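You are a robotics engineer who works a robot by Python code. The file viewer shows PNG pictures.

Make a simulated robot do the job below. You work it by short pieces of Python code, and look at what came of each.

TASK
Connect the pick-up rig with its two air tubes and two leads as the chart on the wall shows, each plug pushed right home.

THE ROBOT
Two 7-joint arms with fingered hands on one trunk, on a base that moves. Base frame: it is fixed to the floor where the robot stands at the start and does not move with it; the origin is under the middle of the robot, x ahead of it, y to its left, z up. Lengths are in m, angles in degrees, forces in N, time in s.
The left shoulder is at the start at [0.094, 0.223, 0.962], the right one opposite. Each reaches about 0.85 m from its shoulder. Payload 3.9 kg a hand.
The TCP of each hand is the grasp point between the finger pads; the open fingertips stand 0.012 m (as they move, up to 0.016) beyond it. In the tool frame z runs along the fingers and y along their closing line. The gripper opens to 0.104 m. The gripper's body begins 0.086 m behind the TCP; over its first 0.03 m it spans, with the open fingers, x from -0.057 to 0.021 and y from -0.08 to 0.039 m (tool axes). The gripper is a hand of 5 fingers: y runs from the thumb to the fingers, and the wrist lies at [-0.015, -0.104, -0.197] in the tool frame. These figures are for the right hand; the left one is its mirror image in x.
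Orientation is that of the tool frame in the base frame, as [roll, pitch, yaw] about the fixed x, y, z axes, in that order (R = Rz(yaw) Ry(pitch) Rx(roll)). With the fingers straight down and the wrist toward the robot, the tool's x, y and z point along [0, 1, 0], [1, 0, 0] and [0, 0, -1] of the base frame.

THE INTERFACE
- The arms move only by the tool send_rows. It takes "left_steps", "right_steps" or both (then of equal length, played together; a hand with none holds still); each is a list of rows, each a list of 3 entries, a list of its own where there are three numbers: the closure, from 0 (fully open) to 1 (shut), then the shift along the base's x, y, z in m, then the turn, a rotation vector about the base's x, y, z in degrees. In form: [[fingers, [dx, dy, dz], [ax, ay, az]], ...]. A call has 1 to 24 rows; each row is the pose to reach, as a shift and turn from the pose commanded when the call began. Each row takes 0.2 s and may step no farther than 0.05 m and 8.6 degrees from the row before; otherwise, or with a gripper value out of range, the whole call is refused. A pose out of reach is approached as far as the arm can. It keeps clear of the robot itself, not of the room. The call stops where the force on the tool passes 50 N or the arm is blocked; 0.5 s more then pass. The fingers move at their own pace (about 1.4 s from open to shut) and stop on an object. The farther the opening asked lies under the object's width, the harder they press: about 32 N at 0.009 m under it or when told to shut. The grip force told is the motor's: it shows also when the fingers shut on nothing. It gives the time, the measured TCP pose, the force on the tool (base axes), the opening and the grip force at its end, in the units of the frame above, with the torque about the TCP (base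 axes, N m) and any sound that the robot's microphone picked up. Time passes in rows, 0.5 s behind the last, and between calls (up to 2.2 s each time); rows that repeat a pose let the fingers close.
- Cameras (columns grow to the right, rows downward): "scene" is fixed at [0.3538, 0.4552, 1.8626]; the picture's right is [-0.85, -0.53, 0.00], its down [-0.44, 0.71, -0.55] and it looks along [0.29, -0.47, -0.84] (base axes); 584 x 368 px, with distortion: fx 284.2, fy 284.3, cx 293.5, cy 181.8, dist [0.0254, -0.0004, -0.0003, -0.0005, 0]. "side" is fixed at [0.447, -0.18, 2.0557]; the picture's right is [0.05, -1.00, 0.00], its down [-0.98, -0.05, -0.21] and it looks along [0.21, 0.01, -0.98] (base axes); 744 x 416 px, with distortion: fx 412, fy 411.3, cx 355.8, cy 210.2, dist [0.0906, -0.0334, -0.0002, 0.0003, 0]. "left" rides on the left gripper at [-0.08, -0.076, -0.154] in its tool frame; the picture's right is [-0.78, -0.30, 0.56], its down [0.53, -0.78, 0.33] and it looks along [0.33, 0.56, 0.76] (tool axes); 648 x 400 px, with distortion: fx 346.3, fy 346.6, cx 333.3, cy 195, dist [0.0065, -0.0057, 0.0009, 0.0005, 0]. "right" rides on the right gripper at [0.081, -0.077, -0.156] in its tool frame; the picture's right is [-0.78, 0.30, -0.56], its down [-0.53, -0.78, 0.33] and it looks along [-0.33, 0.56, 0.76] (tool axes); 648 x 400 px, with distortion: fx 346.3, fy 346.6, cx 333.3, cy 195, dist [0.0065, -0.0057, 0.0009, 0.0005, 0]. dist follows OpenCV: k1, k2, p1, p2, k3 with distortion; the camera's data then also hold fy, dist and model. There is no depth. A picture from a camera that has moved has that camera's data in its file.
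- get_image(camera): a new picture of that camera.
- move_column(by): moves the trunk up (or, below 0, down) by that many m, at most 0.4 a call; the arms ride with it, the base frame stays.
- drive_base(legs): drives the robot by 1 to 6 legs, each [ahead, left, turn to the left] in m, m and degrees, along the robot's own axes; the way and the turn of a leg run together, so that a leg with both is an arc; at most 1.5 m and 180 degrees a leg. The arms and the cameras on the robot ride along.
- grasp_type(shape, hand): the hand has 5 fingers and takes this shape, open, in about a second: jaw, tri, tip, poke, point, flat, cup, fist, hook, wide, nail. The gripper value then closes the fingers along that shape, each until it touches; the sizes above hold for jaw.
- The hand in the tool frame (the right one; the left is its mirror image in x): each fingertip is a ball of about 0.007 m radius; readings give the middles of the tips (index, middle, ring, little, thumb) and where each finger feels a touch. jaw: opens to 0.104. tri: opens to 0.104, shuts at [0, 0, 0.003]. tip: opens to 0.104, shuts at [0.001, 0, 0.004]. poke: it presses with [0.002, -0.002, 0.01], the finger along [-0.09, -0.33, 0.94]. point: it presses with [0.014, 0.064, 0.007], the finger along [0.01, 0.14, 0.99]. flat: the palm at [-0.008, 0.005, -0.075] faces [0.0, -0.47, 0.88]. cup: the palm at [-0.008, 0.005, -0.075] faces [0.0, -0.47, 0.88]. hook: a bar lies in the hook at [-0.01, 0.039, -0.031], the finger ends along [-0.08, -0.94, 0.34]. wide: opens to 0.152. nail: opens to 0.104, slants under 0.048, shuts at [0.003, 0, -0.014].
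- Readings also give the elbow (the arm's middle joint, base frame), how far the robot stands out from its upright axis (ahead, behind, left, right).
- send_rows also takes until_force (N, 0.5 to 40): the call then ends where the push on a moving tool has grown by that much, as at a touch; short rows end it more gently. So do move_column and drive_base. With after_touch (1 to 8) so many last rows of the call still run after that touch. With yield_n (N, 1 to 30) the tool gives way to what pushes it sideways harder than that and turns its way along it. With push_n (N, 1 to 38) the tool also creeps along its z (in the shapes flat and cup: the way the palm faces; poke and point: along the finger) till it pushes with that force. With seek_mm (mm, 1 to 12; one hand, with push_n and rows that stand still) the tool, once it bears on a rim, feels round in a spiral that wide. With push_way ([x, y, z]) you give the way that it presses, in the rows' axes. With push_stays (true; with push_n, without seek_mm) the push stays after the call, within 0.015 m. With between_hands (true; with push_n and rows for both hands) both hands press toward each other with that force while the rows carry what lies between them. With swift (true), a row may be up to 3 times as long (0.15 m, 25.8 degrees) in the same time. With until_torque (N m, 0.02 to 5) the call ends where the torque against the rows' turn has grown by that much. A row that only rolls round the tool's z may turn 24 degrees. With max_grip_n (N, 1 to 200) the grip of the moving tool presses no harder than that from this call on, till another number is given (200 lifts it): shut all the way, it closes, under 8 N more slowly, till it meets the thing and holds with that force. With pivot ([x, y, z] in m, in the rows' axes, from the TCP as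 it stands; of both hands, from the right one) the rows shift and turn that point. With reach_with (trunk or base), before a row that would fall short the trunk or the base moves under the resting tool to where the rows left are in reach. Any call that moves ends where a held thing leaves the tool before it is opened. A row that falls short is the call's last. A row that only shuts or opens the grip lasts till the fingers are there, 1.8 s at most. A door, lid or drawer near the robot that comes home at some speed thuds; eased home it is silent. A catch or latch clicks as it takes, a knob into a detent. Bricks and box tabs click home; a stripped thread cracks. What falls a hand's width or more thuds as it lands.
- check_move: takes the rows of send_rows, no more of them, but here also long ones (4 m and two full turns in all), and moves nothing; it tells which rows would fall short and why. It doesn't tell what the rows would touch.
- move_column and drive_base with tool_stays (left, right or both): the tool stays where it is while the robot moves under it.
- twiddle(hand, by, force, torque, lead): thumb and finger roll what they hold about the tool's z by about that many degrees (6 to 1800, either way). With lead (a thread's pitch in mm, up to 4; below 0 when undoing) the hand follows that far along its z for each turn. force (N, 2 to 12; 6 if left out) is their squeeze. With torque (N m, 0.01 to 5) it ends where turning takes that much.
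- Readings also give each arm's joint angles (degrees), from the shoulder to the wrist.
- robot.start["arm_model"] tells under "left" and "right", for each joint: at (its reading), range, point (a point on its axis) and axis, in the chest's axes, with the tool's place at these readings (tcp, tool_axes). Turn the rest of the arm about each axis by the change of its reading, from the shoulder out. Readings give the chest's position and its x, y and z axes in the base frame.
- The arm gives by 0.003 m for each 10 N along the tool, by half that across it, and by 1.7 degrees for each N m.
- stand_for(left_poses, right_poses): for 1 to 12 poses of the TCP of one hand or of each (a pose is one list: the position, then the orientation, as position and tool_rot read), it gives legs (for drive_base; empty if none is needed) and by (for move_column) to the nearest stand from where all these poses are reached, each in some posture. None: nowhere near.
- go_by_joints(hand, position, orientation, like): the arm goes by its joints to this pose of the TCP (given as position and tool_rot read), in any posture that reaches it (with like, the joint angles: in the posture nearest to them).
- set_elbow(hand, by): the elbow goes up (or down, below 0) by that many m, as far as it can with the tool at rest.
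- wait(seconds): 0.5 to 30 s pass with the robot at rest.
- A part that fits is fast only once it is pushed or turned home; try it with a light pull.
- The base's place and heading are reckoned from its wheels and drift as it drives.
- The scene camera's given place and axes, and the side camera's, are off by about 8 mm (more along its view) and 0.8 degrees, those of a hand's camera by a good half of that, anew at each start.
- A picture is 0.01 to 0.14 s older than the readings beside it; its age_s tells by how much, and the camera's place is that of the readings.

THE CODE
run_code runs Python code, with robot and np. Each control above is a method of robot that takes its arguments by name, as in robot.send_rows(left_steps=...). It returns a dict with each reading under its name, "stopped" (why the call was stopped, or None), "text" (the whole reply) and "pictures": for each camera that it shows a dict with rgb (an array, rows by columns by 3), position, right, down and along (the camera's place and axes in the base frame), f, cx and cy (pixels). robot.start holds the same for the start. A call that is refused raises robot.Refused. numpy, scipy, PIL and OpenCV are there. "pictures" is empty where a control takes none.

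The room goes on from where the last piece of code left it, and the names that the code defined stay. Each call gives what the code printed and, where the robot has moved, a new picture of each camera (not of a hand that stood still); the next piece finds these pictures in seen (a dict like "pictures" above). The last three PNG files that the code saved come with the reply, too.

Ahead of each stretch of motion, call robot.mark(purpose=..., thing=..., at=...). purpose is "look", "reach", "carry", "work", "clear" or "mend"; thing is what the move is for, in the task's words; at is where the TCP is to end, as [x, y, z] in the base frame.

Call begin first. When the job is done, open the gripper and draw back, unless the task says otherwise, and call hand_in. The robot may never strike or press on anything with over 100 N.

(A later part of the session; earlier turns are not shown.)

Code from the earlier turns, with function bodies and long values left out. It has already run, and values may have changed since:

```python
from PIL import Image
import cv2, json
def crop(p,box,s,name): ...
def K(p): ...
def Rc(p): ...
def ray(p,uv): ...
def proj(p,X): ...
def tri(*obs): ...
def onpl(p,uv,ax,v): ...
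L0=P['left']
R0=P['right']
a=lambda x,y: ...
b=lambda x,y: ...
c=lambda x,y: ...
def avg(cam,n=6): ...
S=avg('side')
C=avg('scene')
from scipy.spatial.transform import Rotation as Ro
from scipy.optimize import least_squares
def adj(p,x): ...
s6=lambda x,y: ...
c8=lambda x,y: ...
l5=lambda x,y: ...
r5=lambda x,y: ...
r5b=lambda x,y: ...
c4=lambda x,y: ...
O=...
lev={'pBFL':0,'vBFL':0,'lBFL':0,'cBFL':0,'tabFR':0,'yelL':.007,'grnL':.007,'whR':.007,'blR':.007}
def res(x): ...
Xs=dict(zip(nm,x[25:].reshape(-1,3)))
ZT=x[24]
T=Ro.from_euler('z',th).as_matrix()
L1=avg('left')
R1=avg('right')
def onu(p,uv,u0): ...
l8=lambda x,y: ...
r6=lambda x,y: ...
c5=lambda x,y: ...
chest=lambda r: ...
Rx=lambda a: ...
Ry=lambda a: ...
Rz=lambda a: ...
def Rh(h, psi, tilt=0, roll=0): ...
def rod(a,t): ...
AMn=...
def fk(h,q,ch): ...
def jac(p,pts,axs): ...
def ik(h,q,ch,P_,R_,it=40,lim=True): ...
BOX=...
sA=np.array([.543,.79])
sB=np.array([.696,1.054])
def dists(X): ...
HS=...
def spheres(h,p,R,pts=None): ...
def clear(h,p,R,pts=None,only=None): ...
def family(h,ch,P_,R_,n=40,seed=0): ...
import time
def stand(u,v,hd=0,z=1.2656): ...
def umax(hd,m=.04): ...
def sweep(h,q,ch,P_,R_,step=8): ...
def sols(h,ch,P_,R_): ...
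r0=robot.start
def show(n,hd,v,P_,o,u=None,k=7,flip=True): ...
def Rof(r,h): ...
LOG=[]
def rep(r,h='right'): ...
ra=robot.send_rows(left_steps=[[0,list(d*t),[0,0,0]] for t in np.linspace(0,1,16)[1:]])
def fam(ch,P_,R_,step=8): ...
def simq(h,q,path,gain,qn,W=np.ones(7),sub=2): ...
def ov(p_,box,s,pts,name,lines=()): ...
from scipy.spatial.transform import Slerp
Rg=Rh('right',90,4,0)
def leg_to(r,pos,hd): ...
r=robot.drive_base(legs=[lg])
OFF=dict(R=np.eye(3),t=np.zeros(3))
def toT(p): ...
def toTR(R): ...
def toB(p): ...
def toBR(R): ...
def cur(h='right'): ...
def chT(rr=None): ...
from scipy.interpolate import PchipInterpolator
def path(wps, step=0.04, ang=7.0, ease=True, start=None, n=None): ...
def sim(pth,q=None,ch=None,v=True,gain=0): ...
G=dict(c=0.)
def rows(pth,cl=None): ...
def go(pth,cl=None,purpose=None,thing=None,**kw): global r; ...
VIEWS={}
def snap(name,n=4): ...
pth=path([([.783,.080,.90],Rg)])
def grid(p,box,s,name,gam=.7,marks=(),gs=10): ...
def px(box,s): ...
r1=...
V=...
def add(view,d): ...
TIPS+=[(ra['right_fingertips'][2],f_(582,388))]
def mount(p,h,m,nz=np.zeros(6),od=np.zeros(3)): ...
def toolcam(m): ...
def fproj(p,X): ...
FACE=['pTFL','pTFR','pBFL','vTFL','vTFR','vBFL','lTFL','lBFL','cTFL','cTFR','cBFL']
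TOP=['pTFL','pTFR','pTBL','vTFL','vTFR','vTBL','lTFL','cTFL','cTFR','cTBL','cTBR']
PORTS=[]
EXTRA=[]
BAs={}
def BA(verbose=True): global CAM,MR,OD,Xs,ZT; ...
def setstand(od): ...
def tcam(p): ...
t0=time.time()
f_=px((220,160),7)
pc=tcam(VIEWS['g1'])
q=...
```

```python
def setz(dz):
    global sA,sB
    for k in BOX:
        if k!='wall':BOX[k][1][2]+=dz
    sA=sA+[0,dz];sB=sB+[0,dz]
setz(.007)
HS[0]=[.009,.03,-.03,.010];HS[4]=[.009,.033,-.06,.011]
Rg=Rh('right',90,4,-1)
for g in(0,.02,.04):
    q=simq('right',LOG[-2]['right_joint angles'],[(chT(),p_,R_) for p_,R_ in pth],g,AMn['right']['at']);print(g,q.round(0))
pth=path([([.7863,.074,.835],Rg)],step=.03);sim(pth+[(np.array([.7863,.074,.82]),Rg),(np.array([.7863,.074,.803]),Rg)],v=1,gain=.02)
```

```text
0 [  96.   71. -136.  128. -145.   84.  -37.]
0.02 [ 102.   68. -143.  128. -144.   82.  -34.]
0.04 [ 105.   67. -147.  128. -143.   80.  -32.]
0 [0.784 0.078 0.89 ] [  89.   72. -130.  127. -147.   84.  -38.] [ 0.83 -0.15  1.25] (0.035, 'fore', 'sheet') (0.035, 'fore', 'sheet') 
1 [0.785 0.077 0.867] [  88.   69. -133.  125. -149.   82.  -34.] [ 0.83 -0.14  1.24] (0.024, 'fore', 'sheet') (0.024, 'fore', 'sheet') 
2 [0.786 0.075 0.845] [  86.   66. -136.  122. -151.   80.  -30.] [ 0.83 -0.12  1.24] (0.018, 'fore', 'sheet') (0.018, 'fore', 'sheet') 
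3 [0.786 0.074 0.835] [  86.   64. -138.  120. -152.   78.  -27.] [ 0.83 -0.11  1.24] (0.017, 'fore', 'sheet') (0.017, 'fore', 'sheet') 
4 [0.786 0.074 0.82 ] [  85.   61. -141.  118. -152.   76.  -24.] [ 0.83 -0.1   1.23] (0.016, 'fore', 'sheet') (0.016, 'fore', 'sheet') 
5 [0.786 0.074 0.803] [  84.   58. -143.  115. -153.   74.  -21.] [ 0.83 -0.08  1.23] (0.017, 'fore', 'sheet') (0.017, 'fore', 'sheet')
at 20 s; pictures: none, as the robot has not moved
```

```python
def simq(h,q,path,gain,qn=None,W=np.ones(7),sub=1):
    q=np.array(q,float);rg=AMn[h]['rg'];qn=rg.mean(1) if qn is None else qn
    for ch_,p_,R_ in path:
        q,e=ik(h,q,ch_,p_,R_)
        if gain:
            p,R,pts,axs=fk(h,q,ch_);n=np.linalg.svd(jac(p,pts,axs))[2][-1]
            q=np.clip(q+n*(n@(W*(qn-q)))*gain,rg[:,0],rg[:,1]);q,e=ik(h,q,ch_,p_,R_)
    return q
def sim(pth,q=None,ch=None,v=True,gain=.015):
    q=np.array(r['right_joint angles'] if q is None else q,float);ch=ch or chT();worst=(9,)
    for i,(p_,R_) in enumerate(pth):
        q=simq('right',q,[(ch,p_,R_)],gain);p,R,pts,axs=fk('right',q,ch);c_=clear('right',p,R,pts);e=np.linalg.norm(p-p_)
        if v and (i%v==0 or i==len(pth)-1):print(i,p_.round(3),q.round(0),pts[3].round(2),c_,clear('right',p,R,pts,only=('fore','elbow','upper','wrist')),'MISS %.3f'%e if e>.002 else '')
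        worst=min(worst,c_)
    return q,worst
pp=[(np.array([.783,.079,z]),Rh('right',90,4,0)) for z in np.linspace(1.11,.9,8)[1:]]
for g in(0,.005,.01,.02): print(g,simq('right',LOG[-2]['right_joint angles'],[(chT(),p_,R_) for p_,R_ in pp],g).round(0))
for o in[(90,4,-1),(86,4,0),(86,3,0),(84,3,0)]:
    pp=[(np.array([.7863,.074,z]),Rh('right',*o)) for z in np.linspace(.9,.803,10)[1:]]
    print(o,sim(pp,v=0,gain=.01),sim(pp,v=0,gain=0))
```

```text
0 [  96.   71. -136.  128. -145.   84.  -37.]
0.005 [  94.   71. -133.  128. -145.   84.  -37.]
0.01 [  92.   72. -131.  128. -146.   85.  -38.]
0.02 [  88.   73. -127.  128. -146.   86.  -40.]
(90, 4, -1) (array([  72.2265,   63.8456, -126.5396,  115.4717, -155.559 ,   78.2931,  -29.0666]), (0.008, 'fore', 'sheet')) (array([  75.5979,   62.6278, -130.9399,  115.4726, -154.8086,   77.4148,  -27.1245]), (0.01, 'fore', 'sheet'))
(86, 4, 0) (array([  72.4781,   63.3183, -125.7255,  114.7227, -152.0114,   78.8172,  -27.2355]), (0.013, 'fore', 'sheet')) (array([  75.7437,   62.1556, -129.9981,  114.7237, -151.2335,   77.8489,  -25.4061]), (0.015, 'fore', 'sheet'))
(86, 3, 0) (array([  72.7622,   62.9078, -125.6879,  114.3888, -150.8334,   79.1663,  -28.1307]), (0.016, 'fore', 'sheet')) (array([  75.9478,   61.7514, -129.854 ,  114.3587, -150.0202,   78.1728,  -26.3585]), (0.018, 'fore', 'sheet'))
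(84, 3, 0) (array([  72.7668,   62.3811, -125.3751,  113.9893, -149.365 ,   79.92  ,  -26.8522]), (0.019, 'fore', 'sheet')) (array([  75.859 ,   61.2545, -129.4303,  113.9591, -148.5274,   78.8996,  -25.1429]), (0.021, 'fore', 'sheet'))
at 20 s; pictures: none, as the robot has not moved
```

```python
Rg=Rh('right',86,3,0)
pth=path([([.7863,.074,.832],Rg)],step=.025)
go(pth,.755,'reach','green lead');print(r['right_fingertips']);p=snap('g2');pc=tcam(p)
tp,tR=cur()
grid(p,(240,170,400,340),7,'a.png',marks=[proj(pc,X)[0] for X in [T.T@Xs['grnL']]+[tp+tR@t for t in np.array(r['right_fingertips'])[[0,1,4]]]])
crop(avg('scene'),(210,120,330,240),8,'b.png')
```

```text
t 21.3 stopped None | pos [0.777, 0.1281, 0.8306] T [0.7837 0.0776 0.8306] rot [179.8, -3.1, 89.6] F [-0.5, 0.1, -0.2] w 0.0231 0.0 q [74.7, 66.5, -123.5, 118.8, -150.1, 82.3, -31.0] el [0.8344, -0.0694, 1.2141] chest [0.287, -0.0777, 1.2643]
    right joints allow a turn about the tool's z of : [250.0, -20.0]
   now [0.7877 0.0752 0.8306] aim [0.7863 0.074  0.832 ] elbow [ 0.83 -0.13  1.22] (0.014, 'fore', 'sheet')
[[0.009, 0.02, 0.004], [-0.0087, 0.0196, 0.0033], [-0.025, -0.0066, -0.0554], [-0.0361, -0.0086, -0.0622], [0.0002, -0.0189, 0.003]]
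at 21 s; pictures: scene, right, side, a.png, b.png
```

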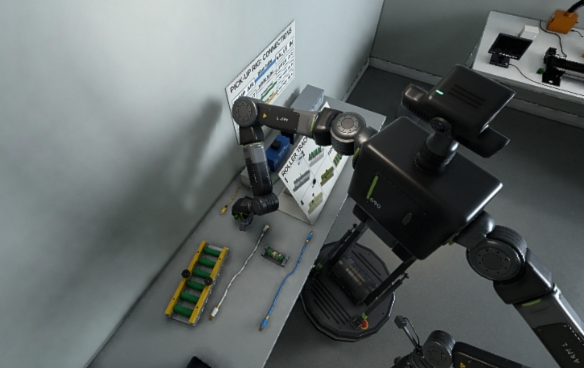

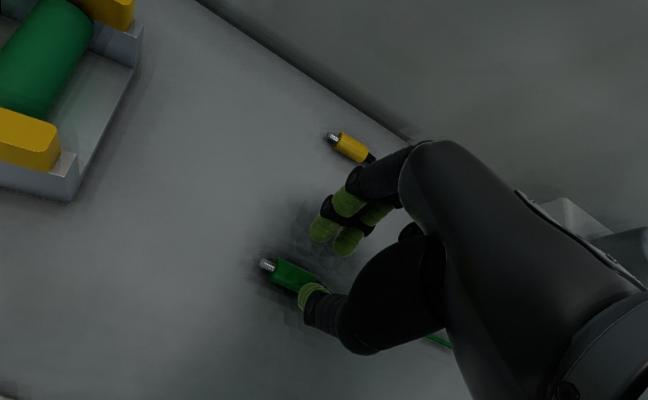

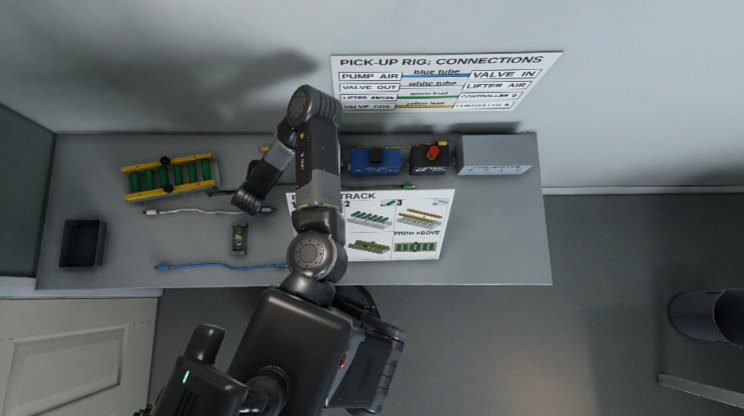

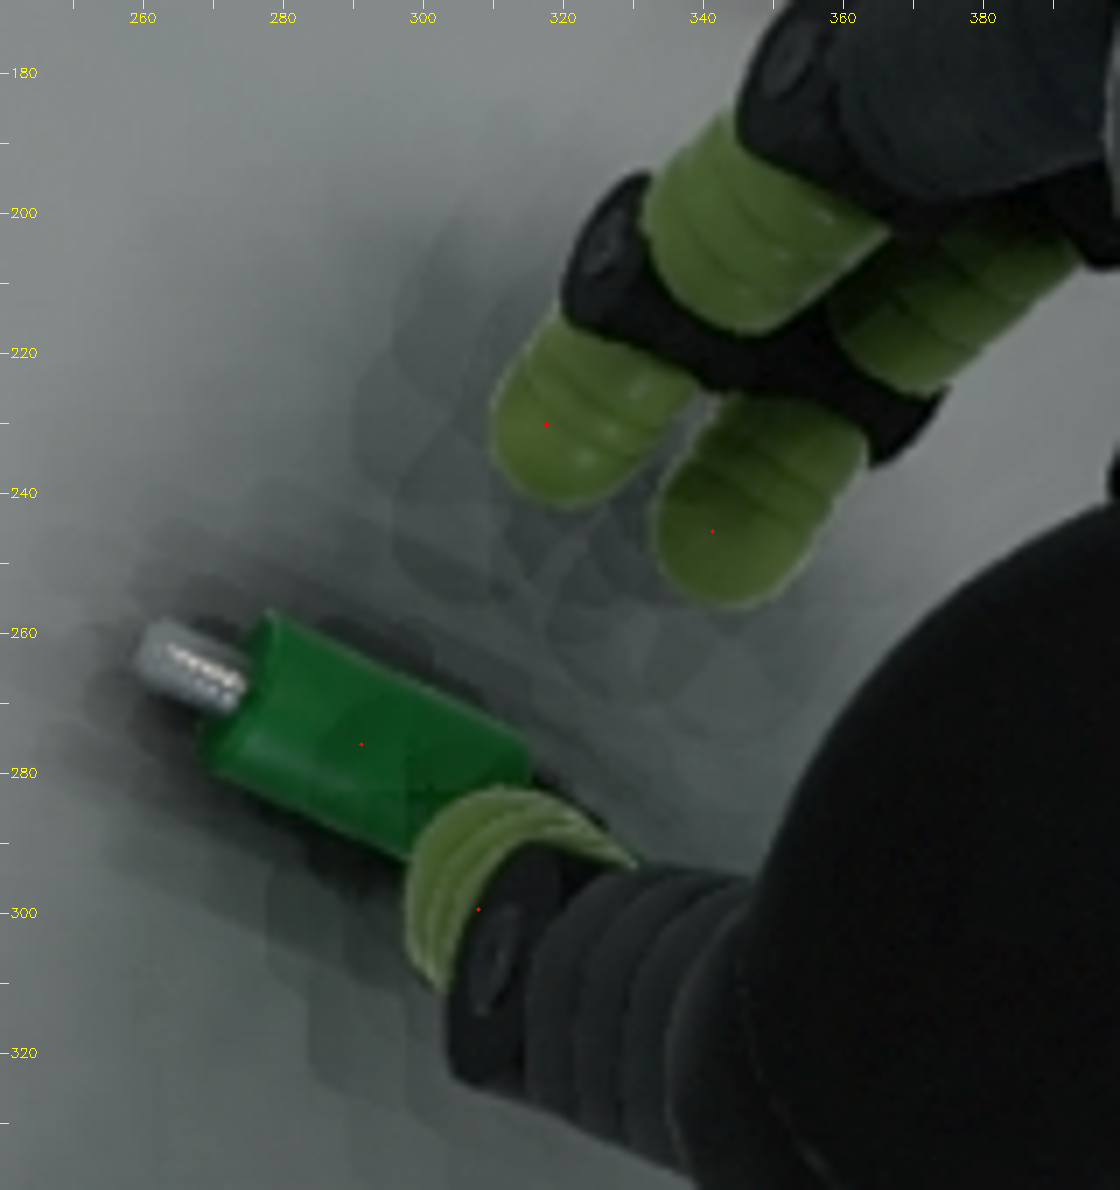

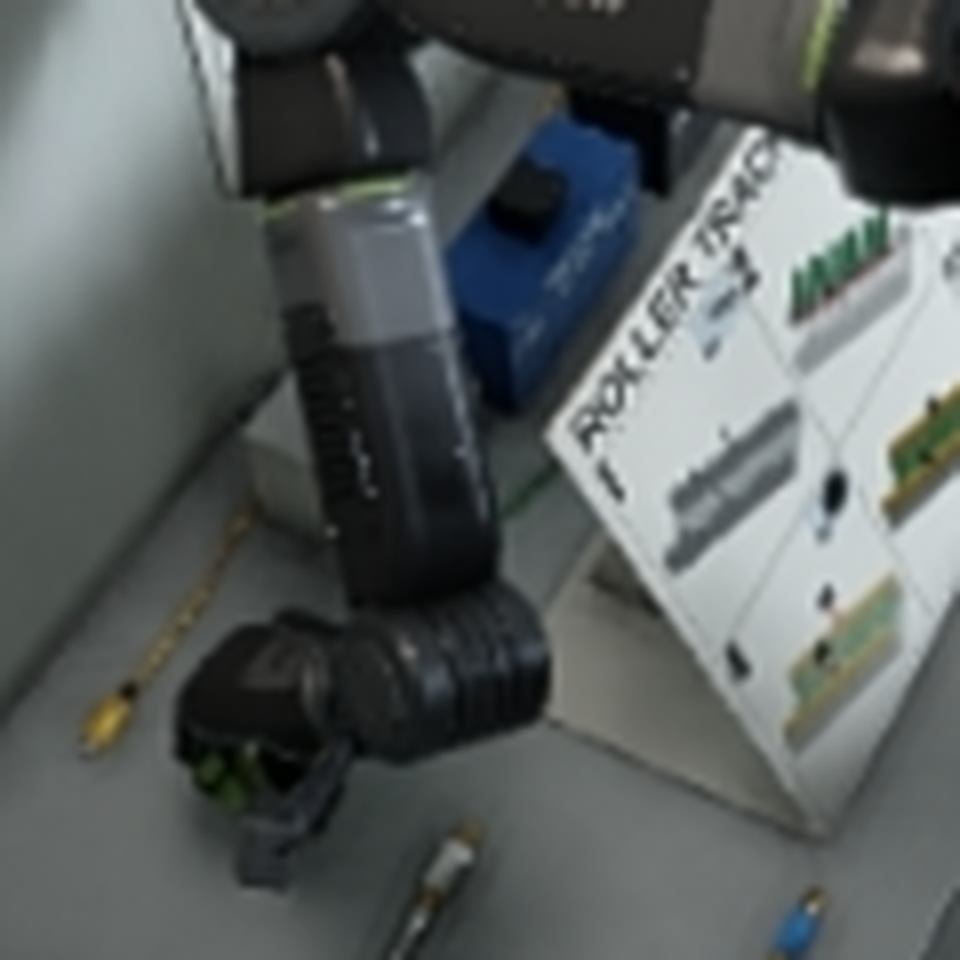

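```python
zs=[.825,.819,.814,.811]+list(np.arange(.8095,.7895,-.0015))
pth=[(np.array([.7863,.0745,z]),Rg) for z in zs]
go(pth,None,'reach','green lead',until_force=2.5);print(r['right_fingertips']);p=snap('g3');pc=tcam(p)
tp,tR=cur()
grid(p,(260,190,400,330),8,'a.png',marks=[proj(pc,X)[0] for X in [T.T@Xs['grnL']]+[tp+tR@t for t in np.array(r['right_fingertips'])[[0,1,4]]]])
print([tp+tR@t for t in np.array(r['right_fingertips'])[[0,1,4]]])
```

```text
t 23.2 stopped stopped in row 7 (right hand): the force on the tool changed by as much as was asked; the commanded pose now lies on the row's line, as far along as the tool got | pos [0.7762, 0.1252, 0.8128] T [0.7827 0.0748 0.8128] rot [-179.9, -2.9, 89.6] F [0.2, -0.7, 0.4] w 0.0231 0.0 q [72.2, 64.8, -123.7, 116.0, -151.0, 80.3, -29.7] el [0.8313, -0.0621, 1.2092] chest [0.2871, -0.0777, 1.2642]
    right joints allow a turn about the tool's z of : [250.0, -20.0]
    stopped in row 7 (right hand) : the force on the tool changed by as much as was asked; the commanded pose now lies on the row's line, as far along as the tool got
   now [0.7867 0.0724 0.8128] aim [0.7863 0.0745 0.79  ] elbow [ 0.83 -0.12  1.21] (0.013, 'fore', 'sheet')
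[[0.009, 0.02, 0.004], [-0.0095, 0.0199, 0.0038], [-0.025, -0.0066, -0.0554], [-0.0361, -0.0086, -0.0622], [0.0002, -0.0189, 0.003]]
[array([0.8073, 0.0801, 0.8092]), array([0.8059, 0.0617, 0.8085]), array([0.7679, 0.0741, 0.8098])]
at 23 s; pictures: scene, right, side, a.png
```

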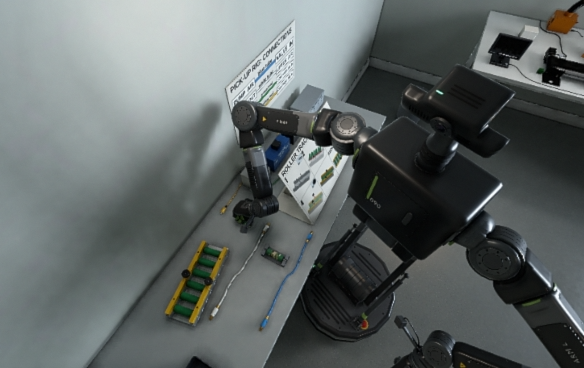

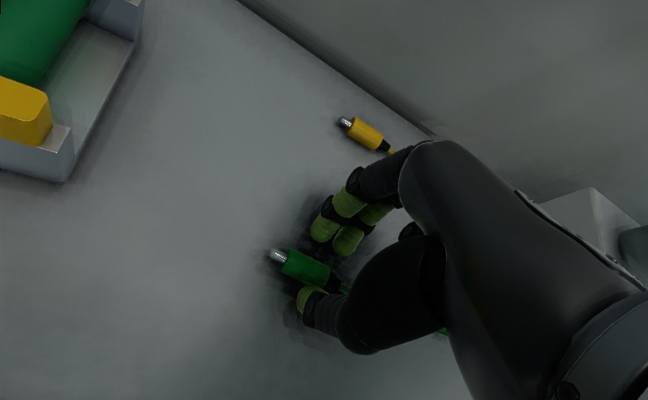

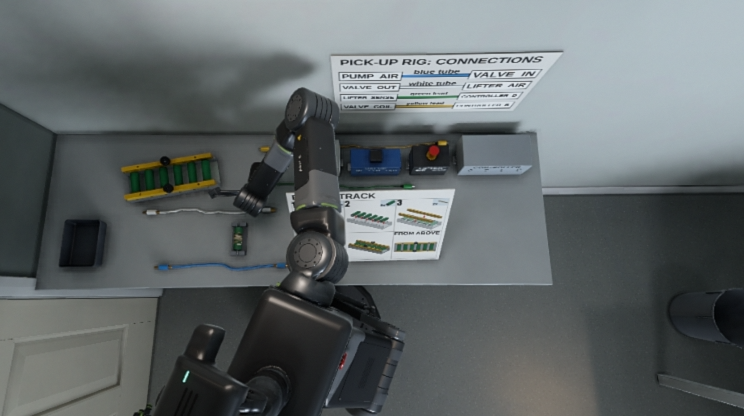

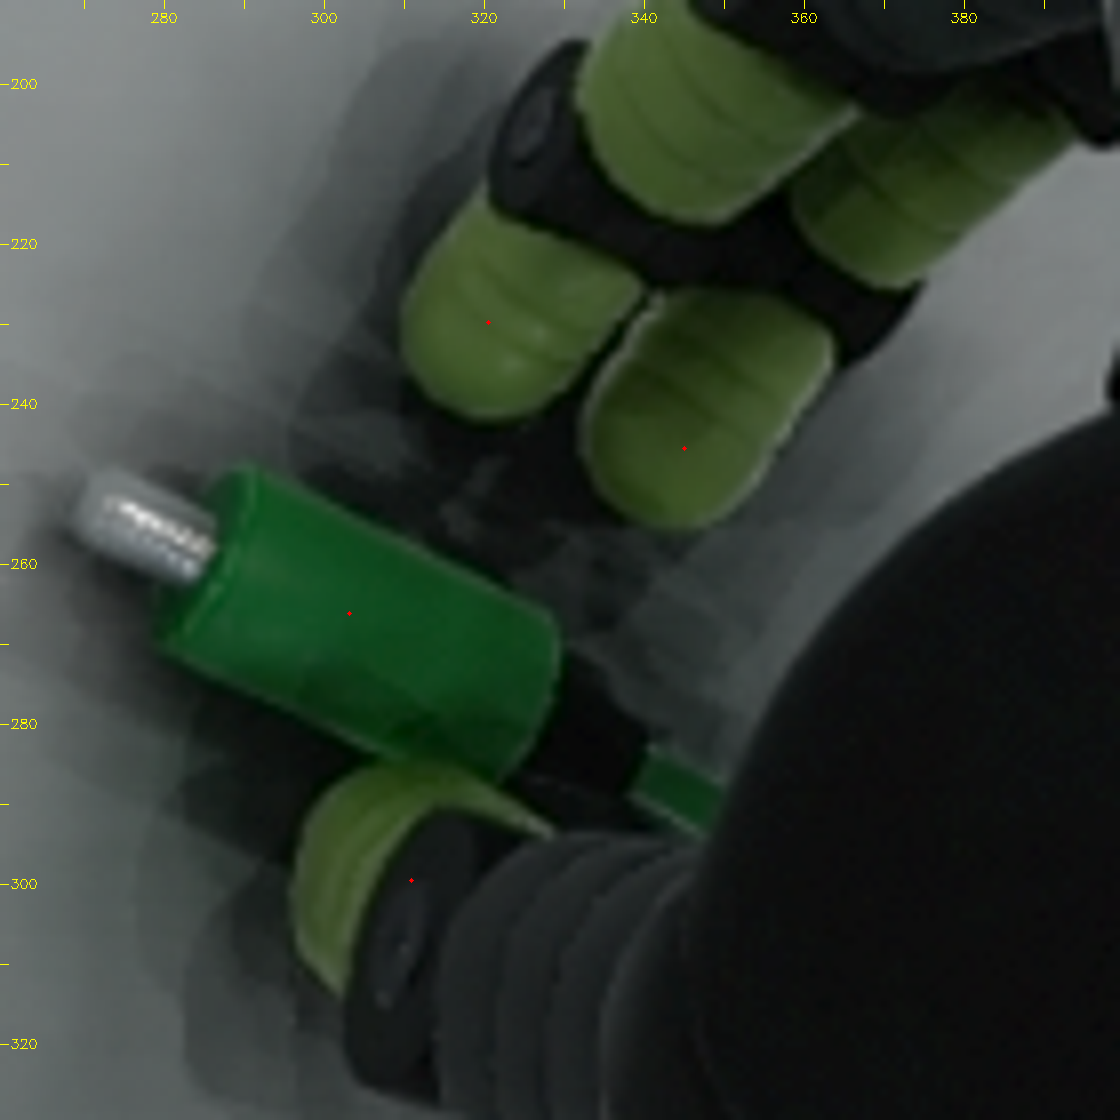

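```python
q_=robot.get_image(camera='right');print({k:v for k,v in q_.items() if k.startswith('right') or k=='time'})
for n in('g0','g1','g2','g3'):
    p=VIEWS[n];Rt=Rof(p['r'],'right');print(n,Rt.T@(p['position']-np.array(p['r']['right_position'])),Rt.T@p['along'],Rt.T@p['right'])
print(R0['position'],Rof(r0,'right').T@(R0['position']-np.array(r0['right_position'])),Rof(r0,'right').T@R0['along'],Rof(r0,'right').T@R0['right'])
tc=toolcam(MR);tt=np.array(VIEWS['g0']['r']['right_fingertips'])[4];uv=fproj(tc,tt)[0];print(uv)
grid(VIEWS['g0'],(250,325,340,400),10,'a.png',marks=[(*uv,.0065*346/((tt-tc['position'])@tc['along']))])
```

```text
{}
g0 [ 0.0814 -0.0771 -0.1552] [-0.3332  0.5568  0.7609] [-0.7763  0.2961 -0.5565]
g1 [ 0.0807 -0.0771 -0.1555] [-0.3354  0.5542  0.7618] [-0.7762  0.2957 -0.5568]
g2 [ 0.0794 -0.0776 -0.1572] [-0.3328  0.5572  0.7607] [-0.7772  0.2948 -0.556 ]
g3 [ 0.0804 -0.0775 -0.1551] [-0.3341  0.5563  0.7609] [-0.7757  0.2963 -0.5573]
[ 0.3349 -0.0653  1.2333] [ 0.0817 -0.0767 -0.1563] [-0.3343  0.5553  0.7615] [-0.776   0.2964 -0.5568]
[282.8897 384.9719]
at 23 s; pictures: a.png
```

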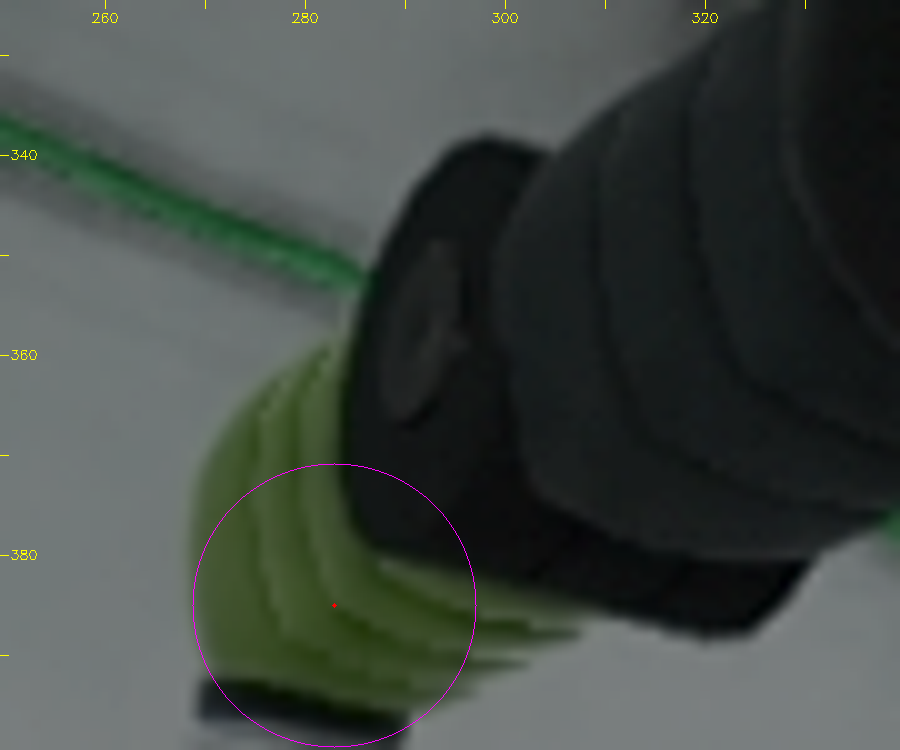

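```python
CN=dict(position=np.array([.0808,-.0771,-.1558]),right=np.array([-.7763,.2958,-.5566]),along=np.array([-.3341,.5557,.7613]));CN['down']=np.cross(CN['along'],CN['right'])
RCN=Ro.from_matrix(np.array([CN['right'],CN['down'],CN['along']])).as_matrix()
def toolpose(p,h='right'):
    # mean of the reading's and the picture's tool pose (base frame)
    Ra_=Rof(p['r'],h);pa=np.array(p['r'][h+'_position']);Rb=Ro.from_matrix(Rc(p).T@RCN).as_matrix();pb=p['position']-Rb@CN['position']
    return (pa+pb)/2,Ro.from_matrix([Ra_,Rb]).mean().as_matrix()
def toolcam(m):
    q=dict(VIEWS['g1']);q['position']=CN['position']+m[:3];M=Ro.from_rotvec(m[3:]).as_matrix()
    for k,v in zip(('right','down','along'),RCN):q[k]=M@v
    return q
mount0=mount
def mount(p,h,m,nz=np.zeros(6),od=np.zeros(3)):
    if h=='left':return mount0(p,h,m,nz,od)
    if 'tp' not in p:p['tp']=toolpose(p)
    tp,Rt=p['tp'];q=toolcam(m);Rt=Ro.from_rotvec(nz[3:]).as_matrix()@Rt;Z=Rz(np.degrees(od[2]));c0=np.array([.8,-.2,0])
    q['position']=Z@(tp+Rt@q['position']+nz[:3]-c0)+c0+np.r_[od[:2],0]
    for k in('right','down','along'):q[k]=Z@Rt@q[k]
    q['rgb']=p['rgb'];return q
TIPS.append(([0,-.059,.0018],(282.5,380.5)))
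f_=px((260,190),8);TIPS+=[([.009,.0198,.004],f_(488,332)),([-.009,.0198,.0036],f_(668,442))]
V['g3']=(VIEWS['g3'],'right',1);V['g2']=(VIEWS['g2'],'right',1)
add('g3',{'grnL':f_(358,622)})
EXTRA.append(lambda X,g:(g[0]-.800)/.0015)
BA();setstand(OD[1])
for n in('grnL','yelL','whR','blR','pTFL','pTFR','vTFL','shTL','shTR'):print(n,T.T@Xs[n])
tc=toolcam(MR)
for z in(.004,.007,.01):print(z,[onpl(tc,f_(*uv),2,z) for uv in[(358,622),(85,502),(205,555),(640,770)]])
print(toT(toolpose(VIEWS['g3'])[0]))
```

```text
rms 0.49 mount [ 0.0005  0.002  -0.0064  0.0011  0.0006 -0.0053] g [0.7983 0.8803 0.8111 0.0012 0.821 ] od {1: array([ 0.0013, -0.004 ,  0.0012])}
   g0 {'pTFR': (-0.1, 0.1), 'vTFL': (-0.0, -0.0), 'vBFL': (0.1, -0.1), 'yelL': (0.1, -0.0), 'grnL': (0.0, 0.3)} [-0.0001 -0.0001 -0.     -0.0002  0.0003  0.    ]
   g1 {'grnL': (-0.1, -0.0)} [-0.      0.0001 -0.      0.0001  0.      0.    ]
   g3 {'grnL': (0.0, -0.1)} [ 0.0001  0.      0.0001  0.     -0.     -0.    ]
  tips [[-2.0, 0.4], [0.7, 1.0], [-1.0, -0.3], [-0.2, -1.5], [0.8, 0.9], [0.6, -0.2], [-0.5, -0.8], [0.8, 0.3]]
grnL [0.7805 0.0793 0.8052]
yelL [0.8959 0.0661 0.8051]
whR [0.6969 0.054  0.8056]
blR [0.5272 0.0052 0.8045]
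pTFL [ 0.8109 -0.0833  0.8804]
pTFR [ 0.811  -0.1725  0.8803]
vTFL [ 0.8109 -0.2083  0.8803]
shTL [ 0.6864 -0.0468  1.0648]
shTR [ 0.6923 -0.4679  1.0624]
0.004 [array([ 0.0098, -0.005 ,  0.004 ]), array([ 0.031 , -0.0074,  0.004 ]), array([ 0.0219, -0.0064,  0.004 ]), array([-0.0148, -0.0039,  0.004 ])]
0.007 [array([ 0.0085, -0.0037,  0.007 ]), array([ 0.0301, -0.0062,  0.007 ]), array([ 0.0208, -0.0051,  0.007 ]), array([-0.0166, -0.0026,  0.007 ])]
0.01 [array([ 0.0072, -0.0025,  0.01  ]), array([ 0.0291, -0.0049,  0.01  ]), array([ 0.0197, -0.0039,  0.01  ]), array([-0.0183, -0.0013,  0.01  ])]
[0.7832 0.0706 0.8125]
at 23 s; pictures: none, as the robot has not moved
```

```python
tp,tR=cur();dlt=tR@np.array([.003,-.003,0]);dlt[2]=0
pth=[(tp+dlt*t,tR) for t in(.5,1,1,1,1,1,1,1)]
go(pth,[.755,.755,.755,.755,.755,1,1,1],'reach','green lead',push_n=3);print(r['right_fingertips']);p=snap('g4')
tc=toolcam(MR)
grid(p,(260,190,400,330),8,'a.png',marks=[fproj(tc,t)[0] for t in np.array(r['right_fingertips'])[[0,1,4]]])
```

```text
t 25.3 stopped None | pos [0.7733, 0.1295, 0.8122] T [0.7801 0.0793 0.8122] rot [-180.0, -2.9, 89.7] F [-0.1, 0.1, 2.3] w 0.0062 29.0 q [72.1, 63.9, -123.3, 115.7, -150.5, 80.7, -29.5] el [0.8286, -0.0602, 1.2072] chest [0.287, -0.0777, 1.2642]
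    left_mean force : [0.03, 0.16, 0.06]
    right_mean force : [0.74, -0.3, 3.22]
    right_touch : [[0.0093, 0.0044, 0.0046], [-0.0068, 0.0055, 0.0048], None, None, [-0.0005, -0.0084, 0.0039]]
    right joints allow a turn about the tool's z of : [250.0, -20.0]
   now [0.7807 0.0752 0.8122] aim [0.7805 0.0739 0.8128] elbow [ 0.82 -0.12  1.21] (0.012, 'fore', 'sheet')
[[0.0087, 0.0082, 0.0038], [-0.0082, 0.0099, 0.0036], [-0.0251, -0.0066, -0.0572], [-0.0365, -0.0081, -0.0636], [0.0004, -0.0128, 0.0033]]
at 25 s; pictures: scene, right, side, a.png
```

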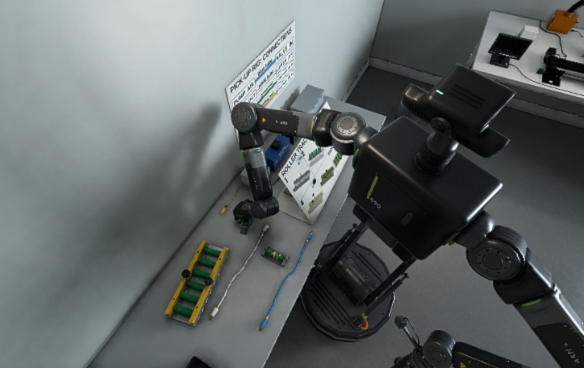

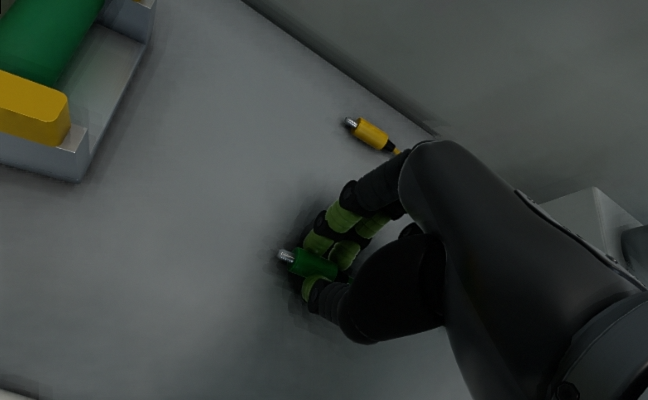

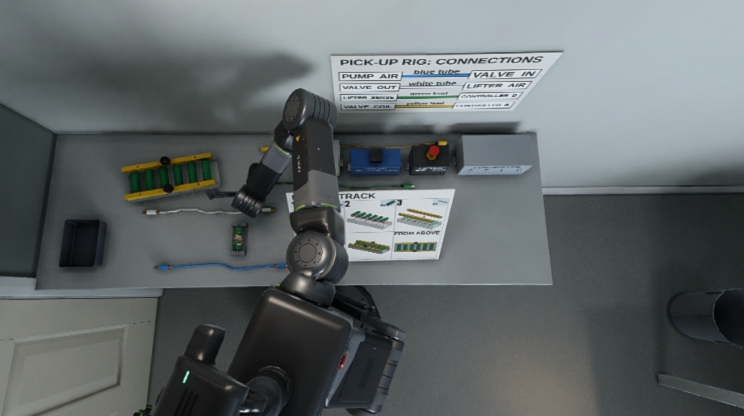

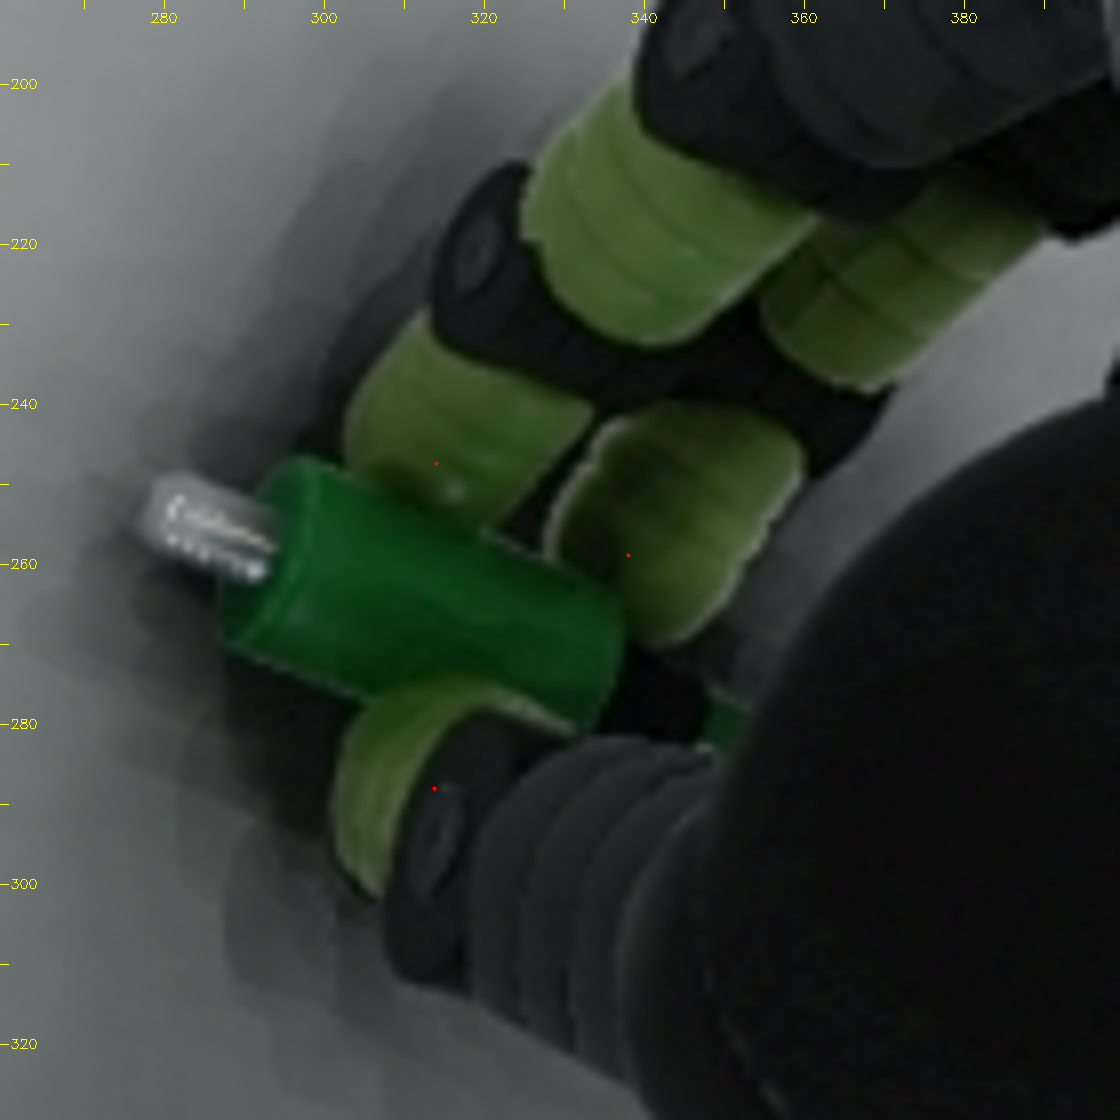

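```python
EXTRA[0]=lambda X,g:(g[0]-.8005)/.001
BA(False);setstand(OD[1]);print(BAs['g'],MR)
for n in('pTFL','pTFR','pTBL','vTFL','vTFR','lTFL','cTFL','cTFR','shTL','shTR','shBL','plate','red','chTL','tabFR','yelL','whR','blR'):print(n,T.T@Xs[n])
UF=BAs['g'][2];ZP=ZT+.0365
BOX.update({'pump':([UF,-.172,.78],[.899,-.082,.882]),'dome':([.827,-.153,.86],[.88,-.101,.91]),'valve':([UF,-.357,.78],[.869,-.207,.882]),'coil':([.822,-.30,.86],[.858,-.265,.905]),'lifter':([UF,-.507,.78],[.885,-.394,.882]),'cup':([.825,-.466,.86],[.86,-.432,.938]),'ctl':([UF,-.745,.78],[.908,-.544,.882]),
'wall':([.943,-2,0],[2,2,3]),'table':([.466,-.80,.74],[.96,.72,ZT]),'plate':([.535,-.467,.78],[.722,-.043,ZT+.012]),'track':([.74,.2,.78],[.9,.5,.856]),'cradle':([.555,.106,.78],[.66,.158,.84])})
sA=np.array([.538,ZT+.006]);sB=np.array([.689,1.066])
def margin(q): rg=AMn['right']['rg'];return np.minimum(q-rg[:,0],rg[:,1]-q)
def chain(q,ch,p0R0,wps,gain=.01,v=0,step=.045):
    pth=path(wps,start=p0R0,step=step,ang=8);worst=(9,);mm=999;miss=0
    for i,(p_,R_) in enumerate(pth):
        q=simq('right',q,[(ch,p_,R_)],gain);p,R,pts,axs=fk('right',q,ch);c_=clear('right',p,R,pts,only=('fore','elbow','upper','wrist','cam'));worst=min(worst,c_)
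        miss=max(miss,np.linalg.norm(p-p_)+.1*Ro.from_matrix(R@R_.T).magnitude());mm=min(mm,margin(q).min())
        if v and(i%v==0 or i==len(pth)-1):print('  ',i,p_.round(2),q.round(0),pts[3].round(2),c_)
    return q,worst,round(mm),round(miss,3)
q0=np.array(r['right_joint angles']);tp,tR=cur()
for o in[(86,3,0),(86,20,0),(86,20,-20),(70,30,0),(86,35,10),(100,30,0),(86,45,0)]:
    print(o,chain(q0,chT(),(tp,tR),[([.78,.085,.95],tR),([.78,.10,1.29],Rh('right',*o))]))
```

```text
[0.7996 0.8814 0.8099 0.0011 0.821 ] [ 0.0006  0.002  -0.0067  0.0015  0.001  -0.0051]
pTFL [ 0.8098 -0.0831  0.8814]
pTFR [ 0.8099 -0.1722  0.8814]
pTBL [ 0.8965 -0.0822  0.8814]
vTFL [ 0.8097 -0.2079  0.8814]
vTFR [ 0.8099 -0.3567  0.8813]
lTFL [ 0.8102 -0.3926  0.8815]
cTFL [ 0.8103 -0.5442  0.8815]
cTFR [ 0.8104 -0.7429  0.8813]
shTL [ 0.6857 -0.0468  1.0656]
shTR [ 0.6916 -0.4672  1.0626]
shBL [ 0.5346 -0.0498  0.806 ]
plate [ 0.7217 -0.0433  0.8098]
red [ 0.842  -0.4474  0.9303]
chTL [ 0.9503 -0.1661  1.2369]
tabFR [ 0.4663 -0.8012  0.7996]
yelL [0.8945 0.0659 0.8064]
whR [0.6959 0.0538 0.8069]
blR [0.5266 0.0052 0.8058]
(86, 3, 0) (array([ 157.9186,   62.1479, -126.1983,  116.9334,  -89.7998,  115.    ,  -70.148 ]), (0.018, 'fore', 'sheet'), 0, np.float64(0.0))
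(86, 20, 0) (array([ 148.162 ,   74.9352, -107.8835,  126.7896,  -98.9561,  115.    ,  -63.3505]), (0.018, 'fore', 'sheet'), 0, np.float64(0.0))
(86, 20, -20) (array([ 159.8699,   67.8611, -126.5843,  137.7327, -111.4323,  115.    ,  -57.9425]), (0.018, 'fore', 'sheet'), 0, np.float64(0.0))
(70, 30, 0) (array([ 158.9868,   70.779 , -122.2117,  131.2193,  -99.527 ,  115.    ,  -39.4729]), (0.018, 'fore', 'sheet'), 0, np.float64(0.0))
(86, 35, 10) (array([119.8791,  85.804 , -74.2499, 130.0202, -99.1116, 108.8576, -58.2689]), (0.018, 'fore', 'sheet'), 5, np.float64(0.0))
(100, 30, 0) (array([ 120.0995,   87.8964,  -74.4946,  131.2778, -101.8512,  103.7155,  -77.217 ]), (0.018, 'fore', 'sheet'), 3, np.float64(0.0))
(86, 45, 0) (array([ 114.7867,   91.3926,  -71.3274,  141.0032, -111.3235,  102.1466,  -54.6321]), (0.018, 'fore', 'sheet'), 0, np.float64(0.004))
at 25 s; pictures: none, as the robot has not moved
```

```python
UG=UF-.017;ZG=ZP+.0045
PV=dict(PA=-.1275,VI=-.2325,VO=-.282,VC=-.332,LA=-.422,LS=-.478,B=-.619,D=-.718)
def fams(ch,P_,R_):
    out=[]
    for q0 in([80,50,-135,105,-150,70,-20],[60,80,-120,110,-130,60,0],[85,35,-140,90,-60,50,60],[40,60,-70,90,-100,60,0],[0,100,-70,100,-120,40,20]):
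        q,e=ik('right',q0,ch,P_,R_,it=60)
        if e<1e-3 and q[5]>0 and not any(np.abs(s[0]-q).max()<10 for f in out for s in f): out.append(sweep('right',q,ch,P_,R_,10))
    return out
mid=AMn['right']['rg'].mean(1)
def summ(ch,P_,o):
    s=''
    for f in fams(ch,np.array(P_),Rh('right',*o)):
        a_=min(f,key=lambda t:((t[0]-mid)**2).sum());b_=min(f,key=lambda t:abs(t[0][0]-1.1*t[0][2]-140));ok=[round(t[0][2]) for t in f if t[2]>.012]
        s+=f' | mid {a_[0].round(0)} {a_[2]} s140 q3={b_[0][2]:.0f} {b_[2]} ok {(min(ok),max(ok)) if ok else None}'
    return s
for hd,v in[(30,-.38),(45,-.33),(55,-.28),(68,-.30),(68,-.38)]:
    ch=stand(umax(hd)-.005,v,hd);print('== ',hd,v,round(umax(hd),3))
    for n in('VO','VC','LA','LS','B','D'):print(n,summ(ch,[UG,PV[n],ZG],(0,3,10)))
    print('tRf',summ(ch,[.67,-.70,.812],(-90,3,0)));print('tRw',summ(ch,[.70,-.58,.812],(-90,3,0)))
```

```text
==  30 -0.38 0.33
VO  | mid [  76.   18. -108.   75. -100.   92.    3.] 0.035 s140 q3=-76 -0.013 ok (-145, -89)
VC  | mid [  76.   26. -110.   85. -102.   91.    5.] 0.036 s140 q3=-77 0.013 ok (-146, -77)
LA  | mid [  64.   44.  -94.   99. -116.   99.    1.] 0.034 s140 q3=-80 0.027 ok (-146, -67)
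LS  | mid [  59.   53.  -90.  105. -120.   99.   -2.] 0.031 s140 q3=-83 0.029 ok (-144, -55)
B  | mid [  28.   73.  -61.  112. -128.   93.  -17.] 0.068 s140 q3=-83 0.068 ok (-142, -5)
D  | mid [   6.   87.  -47.  110. -126.   76.  -24.] 0.135 s140 q3=-83 0.135 ok (-141, 19)
tRf  | mid [  9.  84. -54. 101. -82.  76.  40.] 0.091 s140 q3=-91 0.091 ok (-142, 8)
tRw  | mid [ 32.  68. -66.  99. -85.  86.  55.] 0.075 s140 q3=-81 0.075 ok (-140, -17)
==  45 -0.33 0.31
VO  | mid [  63.   48.  -92.   96. -110.   98.    8.] 0.036 s140 q3=-78 0.035 ok (-146, -71)
VC  | mid [  52.   56.  -80.  103. -117.  101.    5.] 0.036 s140 q3=-80 0.036 ok (-143, -52)
LA  | mid [  38.   70.  -70.  112. -120.   96.    0.] 0.034 s140 q3=-85 0.035 ok (-144, -34)
LS  | mid [  23.   78.  -59.  115. -122.   91.   -3.] 0.031 s140 q3=-89 0.033 ok (-141, -17)
B  | mid [  -3.  101.  -56.  115. -120.   59.   -6.] 0.068 s140 q3=-94 0.068 ok (-143, -28)
D  | mid [  -8.  108.  -68.  108. -121.   38.   -9.] 0.135 s140 q3=-96 0.135 ok (-138, -42)
tRf  | mid [-19. 101. -61.  98. -49.  46.  12.] 0.091 s140 q3=-98 0.091 ok (-147, -35)
tRw  | mid [ -4.  91. -51. 102. -69.  62.  40.] 0.075 s140 q3=-93 0.075 ok (-142, -9)
==  55 -0.28 0.301
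VO  | mid [  37.   68.  -67.  109. -116.   98.    7.] 0.036 s140 q3=-82 0.036 ok (-141, -45)
VC  | mid [  28.   76.  -63.  113. -117.   93.    6.] 0.036 s140 q3=-85 0.036 ok (-144, -20)
LA  | mid [   4.   91.  -51.  118. -117.   76.    5.] 0.036 s140 q3=-86 0.036 ok (-142, -8)
LS  | mid [  -6.  100.  -53.  119. -118.   61.    6.] 0.036 s140 q3=-92 0.034 ok (-147, -27)
B  | mid [   2.  109.  -85.  112. -125.   35.    3.] 0.068 s140 q3=-101 0.068 ok (-135, -49)
D  | mid [  13.  109. -106.  101. -126.   20.   -4.] 0.135 s140 q3=-111 0.135 ok (-133, -76)
tRf  | mid [-20.  99. -84.  90. -15.  39. -23.] 0.091 s140 q3=-114 0.091 ok (-145, -51)
tRw  | mid [-20. 102. -64.  99. -38.  42.  10.] 0.075 s140 q3=-100 0.075 ok (-145, -38)
==  68 -0.3 0.294
VO  | mid [  18.   82.  -56.  114. -111.   87.   14.] 0.036 s140 q3=-85 0.036 ok (-144, -7)
VC  | mid [   1.   91.  -48.  118. -111.   76.   14.] 0.036 s140 q3=-90 0.036 ok (-146, -7)
LA  | mid [  -4.  103.  -62.  122. -115.   55.   17.] 0.036 s140 q3=-94 0.036 ok (-146, -32)
LS  | mid [  -7.  108.  -71.  121. -121.   43.   19.] 0.036 s140 q3=-101 0.036 ok (-141, -40)
B  | mid [  25.  111. -119.  112. -135.   27.   15.] 0.068 s140 q3=-114 0.068 ok (-136, -83)
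D  | mid [  50.  119. -145.   99. -128.   20.   -8.] 0.135 s140 q3=-139 0.114 ok (-145, -138)
tRf  | mid [-33.  91. -92.  88.  22.  39. -52.] 0.083 s140 q3=-127 0.085 ok (-147, -64) | mid [  87.  141. -146.   88.  -79.   69.    8.] 0.091 s140 q3=-146 0.091 ok (-146, -143)
tRw  | mid [-17. 100. -86. 100.  -8.  34. -17.] 0.075 s140 q3=-115 0.075 ok (-145, -49)
==  68 -0.38 0.294
VO  | mid [  36.   70.  -65.  104. -110.   96.   14.] 0.036 s140 q3=-80 0.036 ok (-146, -29)
VC  | mid [  26.   78.  -60.  111. -111.   91.   14.] 0.036 s140 q3=-83 0.036 ok (-142, -7)
LA  | mid [  -0.   93.  -49.  119. -111.   74.   15.] 0.036 s140 q3=-91 0.036 ok (-146, -13)
LS  | mid [ -11.  102.  -52.  121. -113.   58.   17.] 0.036 s140 q3=-91 0.036 ok (-145, -28)
B  | mid [   5.  109.  -92.  119. -128.   36.   19.] 0.068 s140 q3=-108 0.068 ok (-137, -51)
D  | mid [  31.  113. -125.  110. -134.   26.   11.] 0.123 s140 q3=-114 0.101 ok (-137, -97)
tRf  | mid [-17.  98. -94. 100.   4.  31. -32.] 0.079 s140 q3=-118 0.088 ok (-147, -58) | mid [  82.  132. -147.  100.  -75.   61.   22.] 0.091 s140 q3=-147 0.091 ok (-147, -141)
tRw  | mid [-17. 102. -73. 106. -25.  33.   8.] 0.075 s140 q3=-108 0.075 ok (-145, -40)
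at 25 s; pictures: none, as the robot has not moved
```

```python
SR=(.305,-.31,48);SL=(.295,-.07,68)
chR=stand(*SR)
def ride(pR,ch0,ch1): return ch1[0]+ch1[1]@ch0[1].T@(pR[0]-ch0[0]),ch1[1]@ch0[1].T@pR[1]
rs=np.random.RandomState(1);res_=[]
t0=time.time()
for k in range(70):
    o1=(rs.uniform(80,115),rs.uniform(10,35),rs.uniform(-10,15));o2=(rs.uniform(20,90),rs.uniform(0,45),rs.uniform(-30,30));o3=(rs.uniform(-10,70),rs.uniform(0,45),rs.uniform(-40,30))
    w1=(np.array([.755,.10,1.17]),Rh('right',*o1))
    qa,wa,ma,xa=chain(q0,chT(),(tp,tR),[([.78,.08,.93],tR),w1],step=.049)
    st=ride(w1,chT(),chR)
    qb,wb,mb,xb=chain(qa,chR,st,[([.78,-.52,1.27],Rh('right',*o2)),([.67,-.73,1.30],Rh('right',*o3))],step=.049)
    res_.append((min(ma,mb)-1000*max(xa,xb),np.round(o1),np.round(o2),np.round(o3),ma,mb,qb.round(0),wb))
res_.sort(key=lambda t:-t[0])
for t in res_[:8]:print(t)
print(time.time()-t0,st[0])
```

```text
(np.float64(0.0), array([85., 15., 10.]), array([88., 14., 12.]), array([ 60.,  40., -34.]), 5, 0, array([ 142.,  147.,  -26.,  124.,  -89.,  107., -155.]), (0.14, 'elbow', 'wall'))
(np.float64(0.0), array([94., 11.,  3.]), array([66., 23., 27.]), array([ 37.,  41., -30.]), 5, 0, array([ 141.,  147.,  -26.,  140., -107.,  111., -138.]), (0.123, 'cam', 'wall'))
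(np.float64(0.0), array([87., 26., 13.]), array([89., 32., 14.]), array([ 63.,  18., -23.]), 4, 0, array([ 124.,  147.,  -26.,  128.,  -95.,  114., -150.]), (0.149, 'cam', 'wall'))
(np.float64(-12.0), array([112.,  17.,  -8.]), array([71., 35., 24.]), array([ 65.,   1., -24.]), 0, 0, array([ 118.,  147.,  -28.,  134., -104.,  115., -153.]), (0.142, 'cam', 'wall'))
(np.float64(-12.0), array([113.,  25.,  12.]), array([79., 41., -2.]), array([ 34.,  36., -20.]), 5, 0, array([ 129.,  147.,  -28.,  137., -109.,  115., -126.]), (0.161, 'cam', 'wall'))
(np.float64(-13.0), array([91., 14., 13.]), array([58., 44.,  8.]), array([70., 25., -3.]), 8, 0, array([ 112.,  147.,  -31.,  111.,  -83.,  115., -146.]), (0.142, 'cam', 'wall'))
(np.float64(-13.0), array([88., 27.,  2.]), array([56.,  8.,  4.]), array([70., 37.,  2.]), 0, 0, array([ 114.,  147.,  -33.,  105.,  -77.,  115., -141.]), (0.152, 'elbow', 'wall'))
(np.float64(-20.0), array([ 80.,  23., -10.]), array([87., 41., 18.]), array([ 63.,   7., -29.]), 0, 0, array([ 125.,  147.,  -26.,  136., -103.,  114., -155.]), (0.128, 'elbow', 'wall'))
58.50702452659607 [ 0.8011 -0.3019  1.1717]
at 25 s; pictures: none, as the robot has not moved
```

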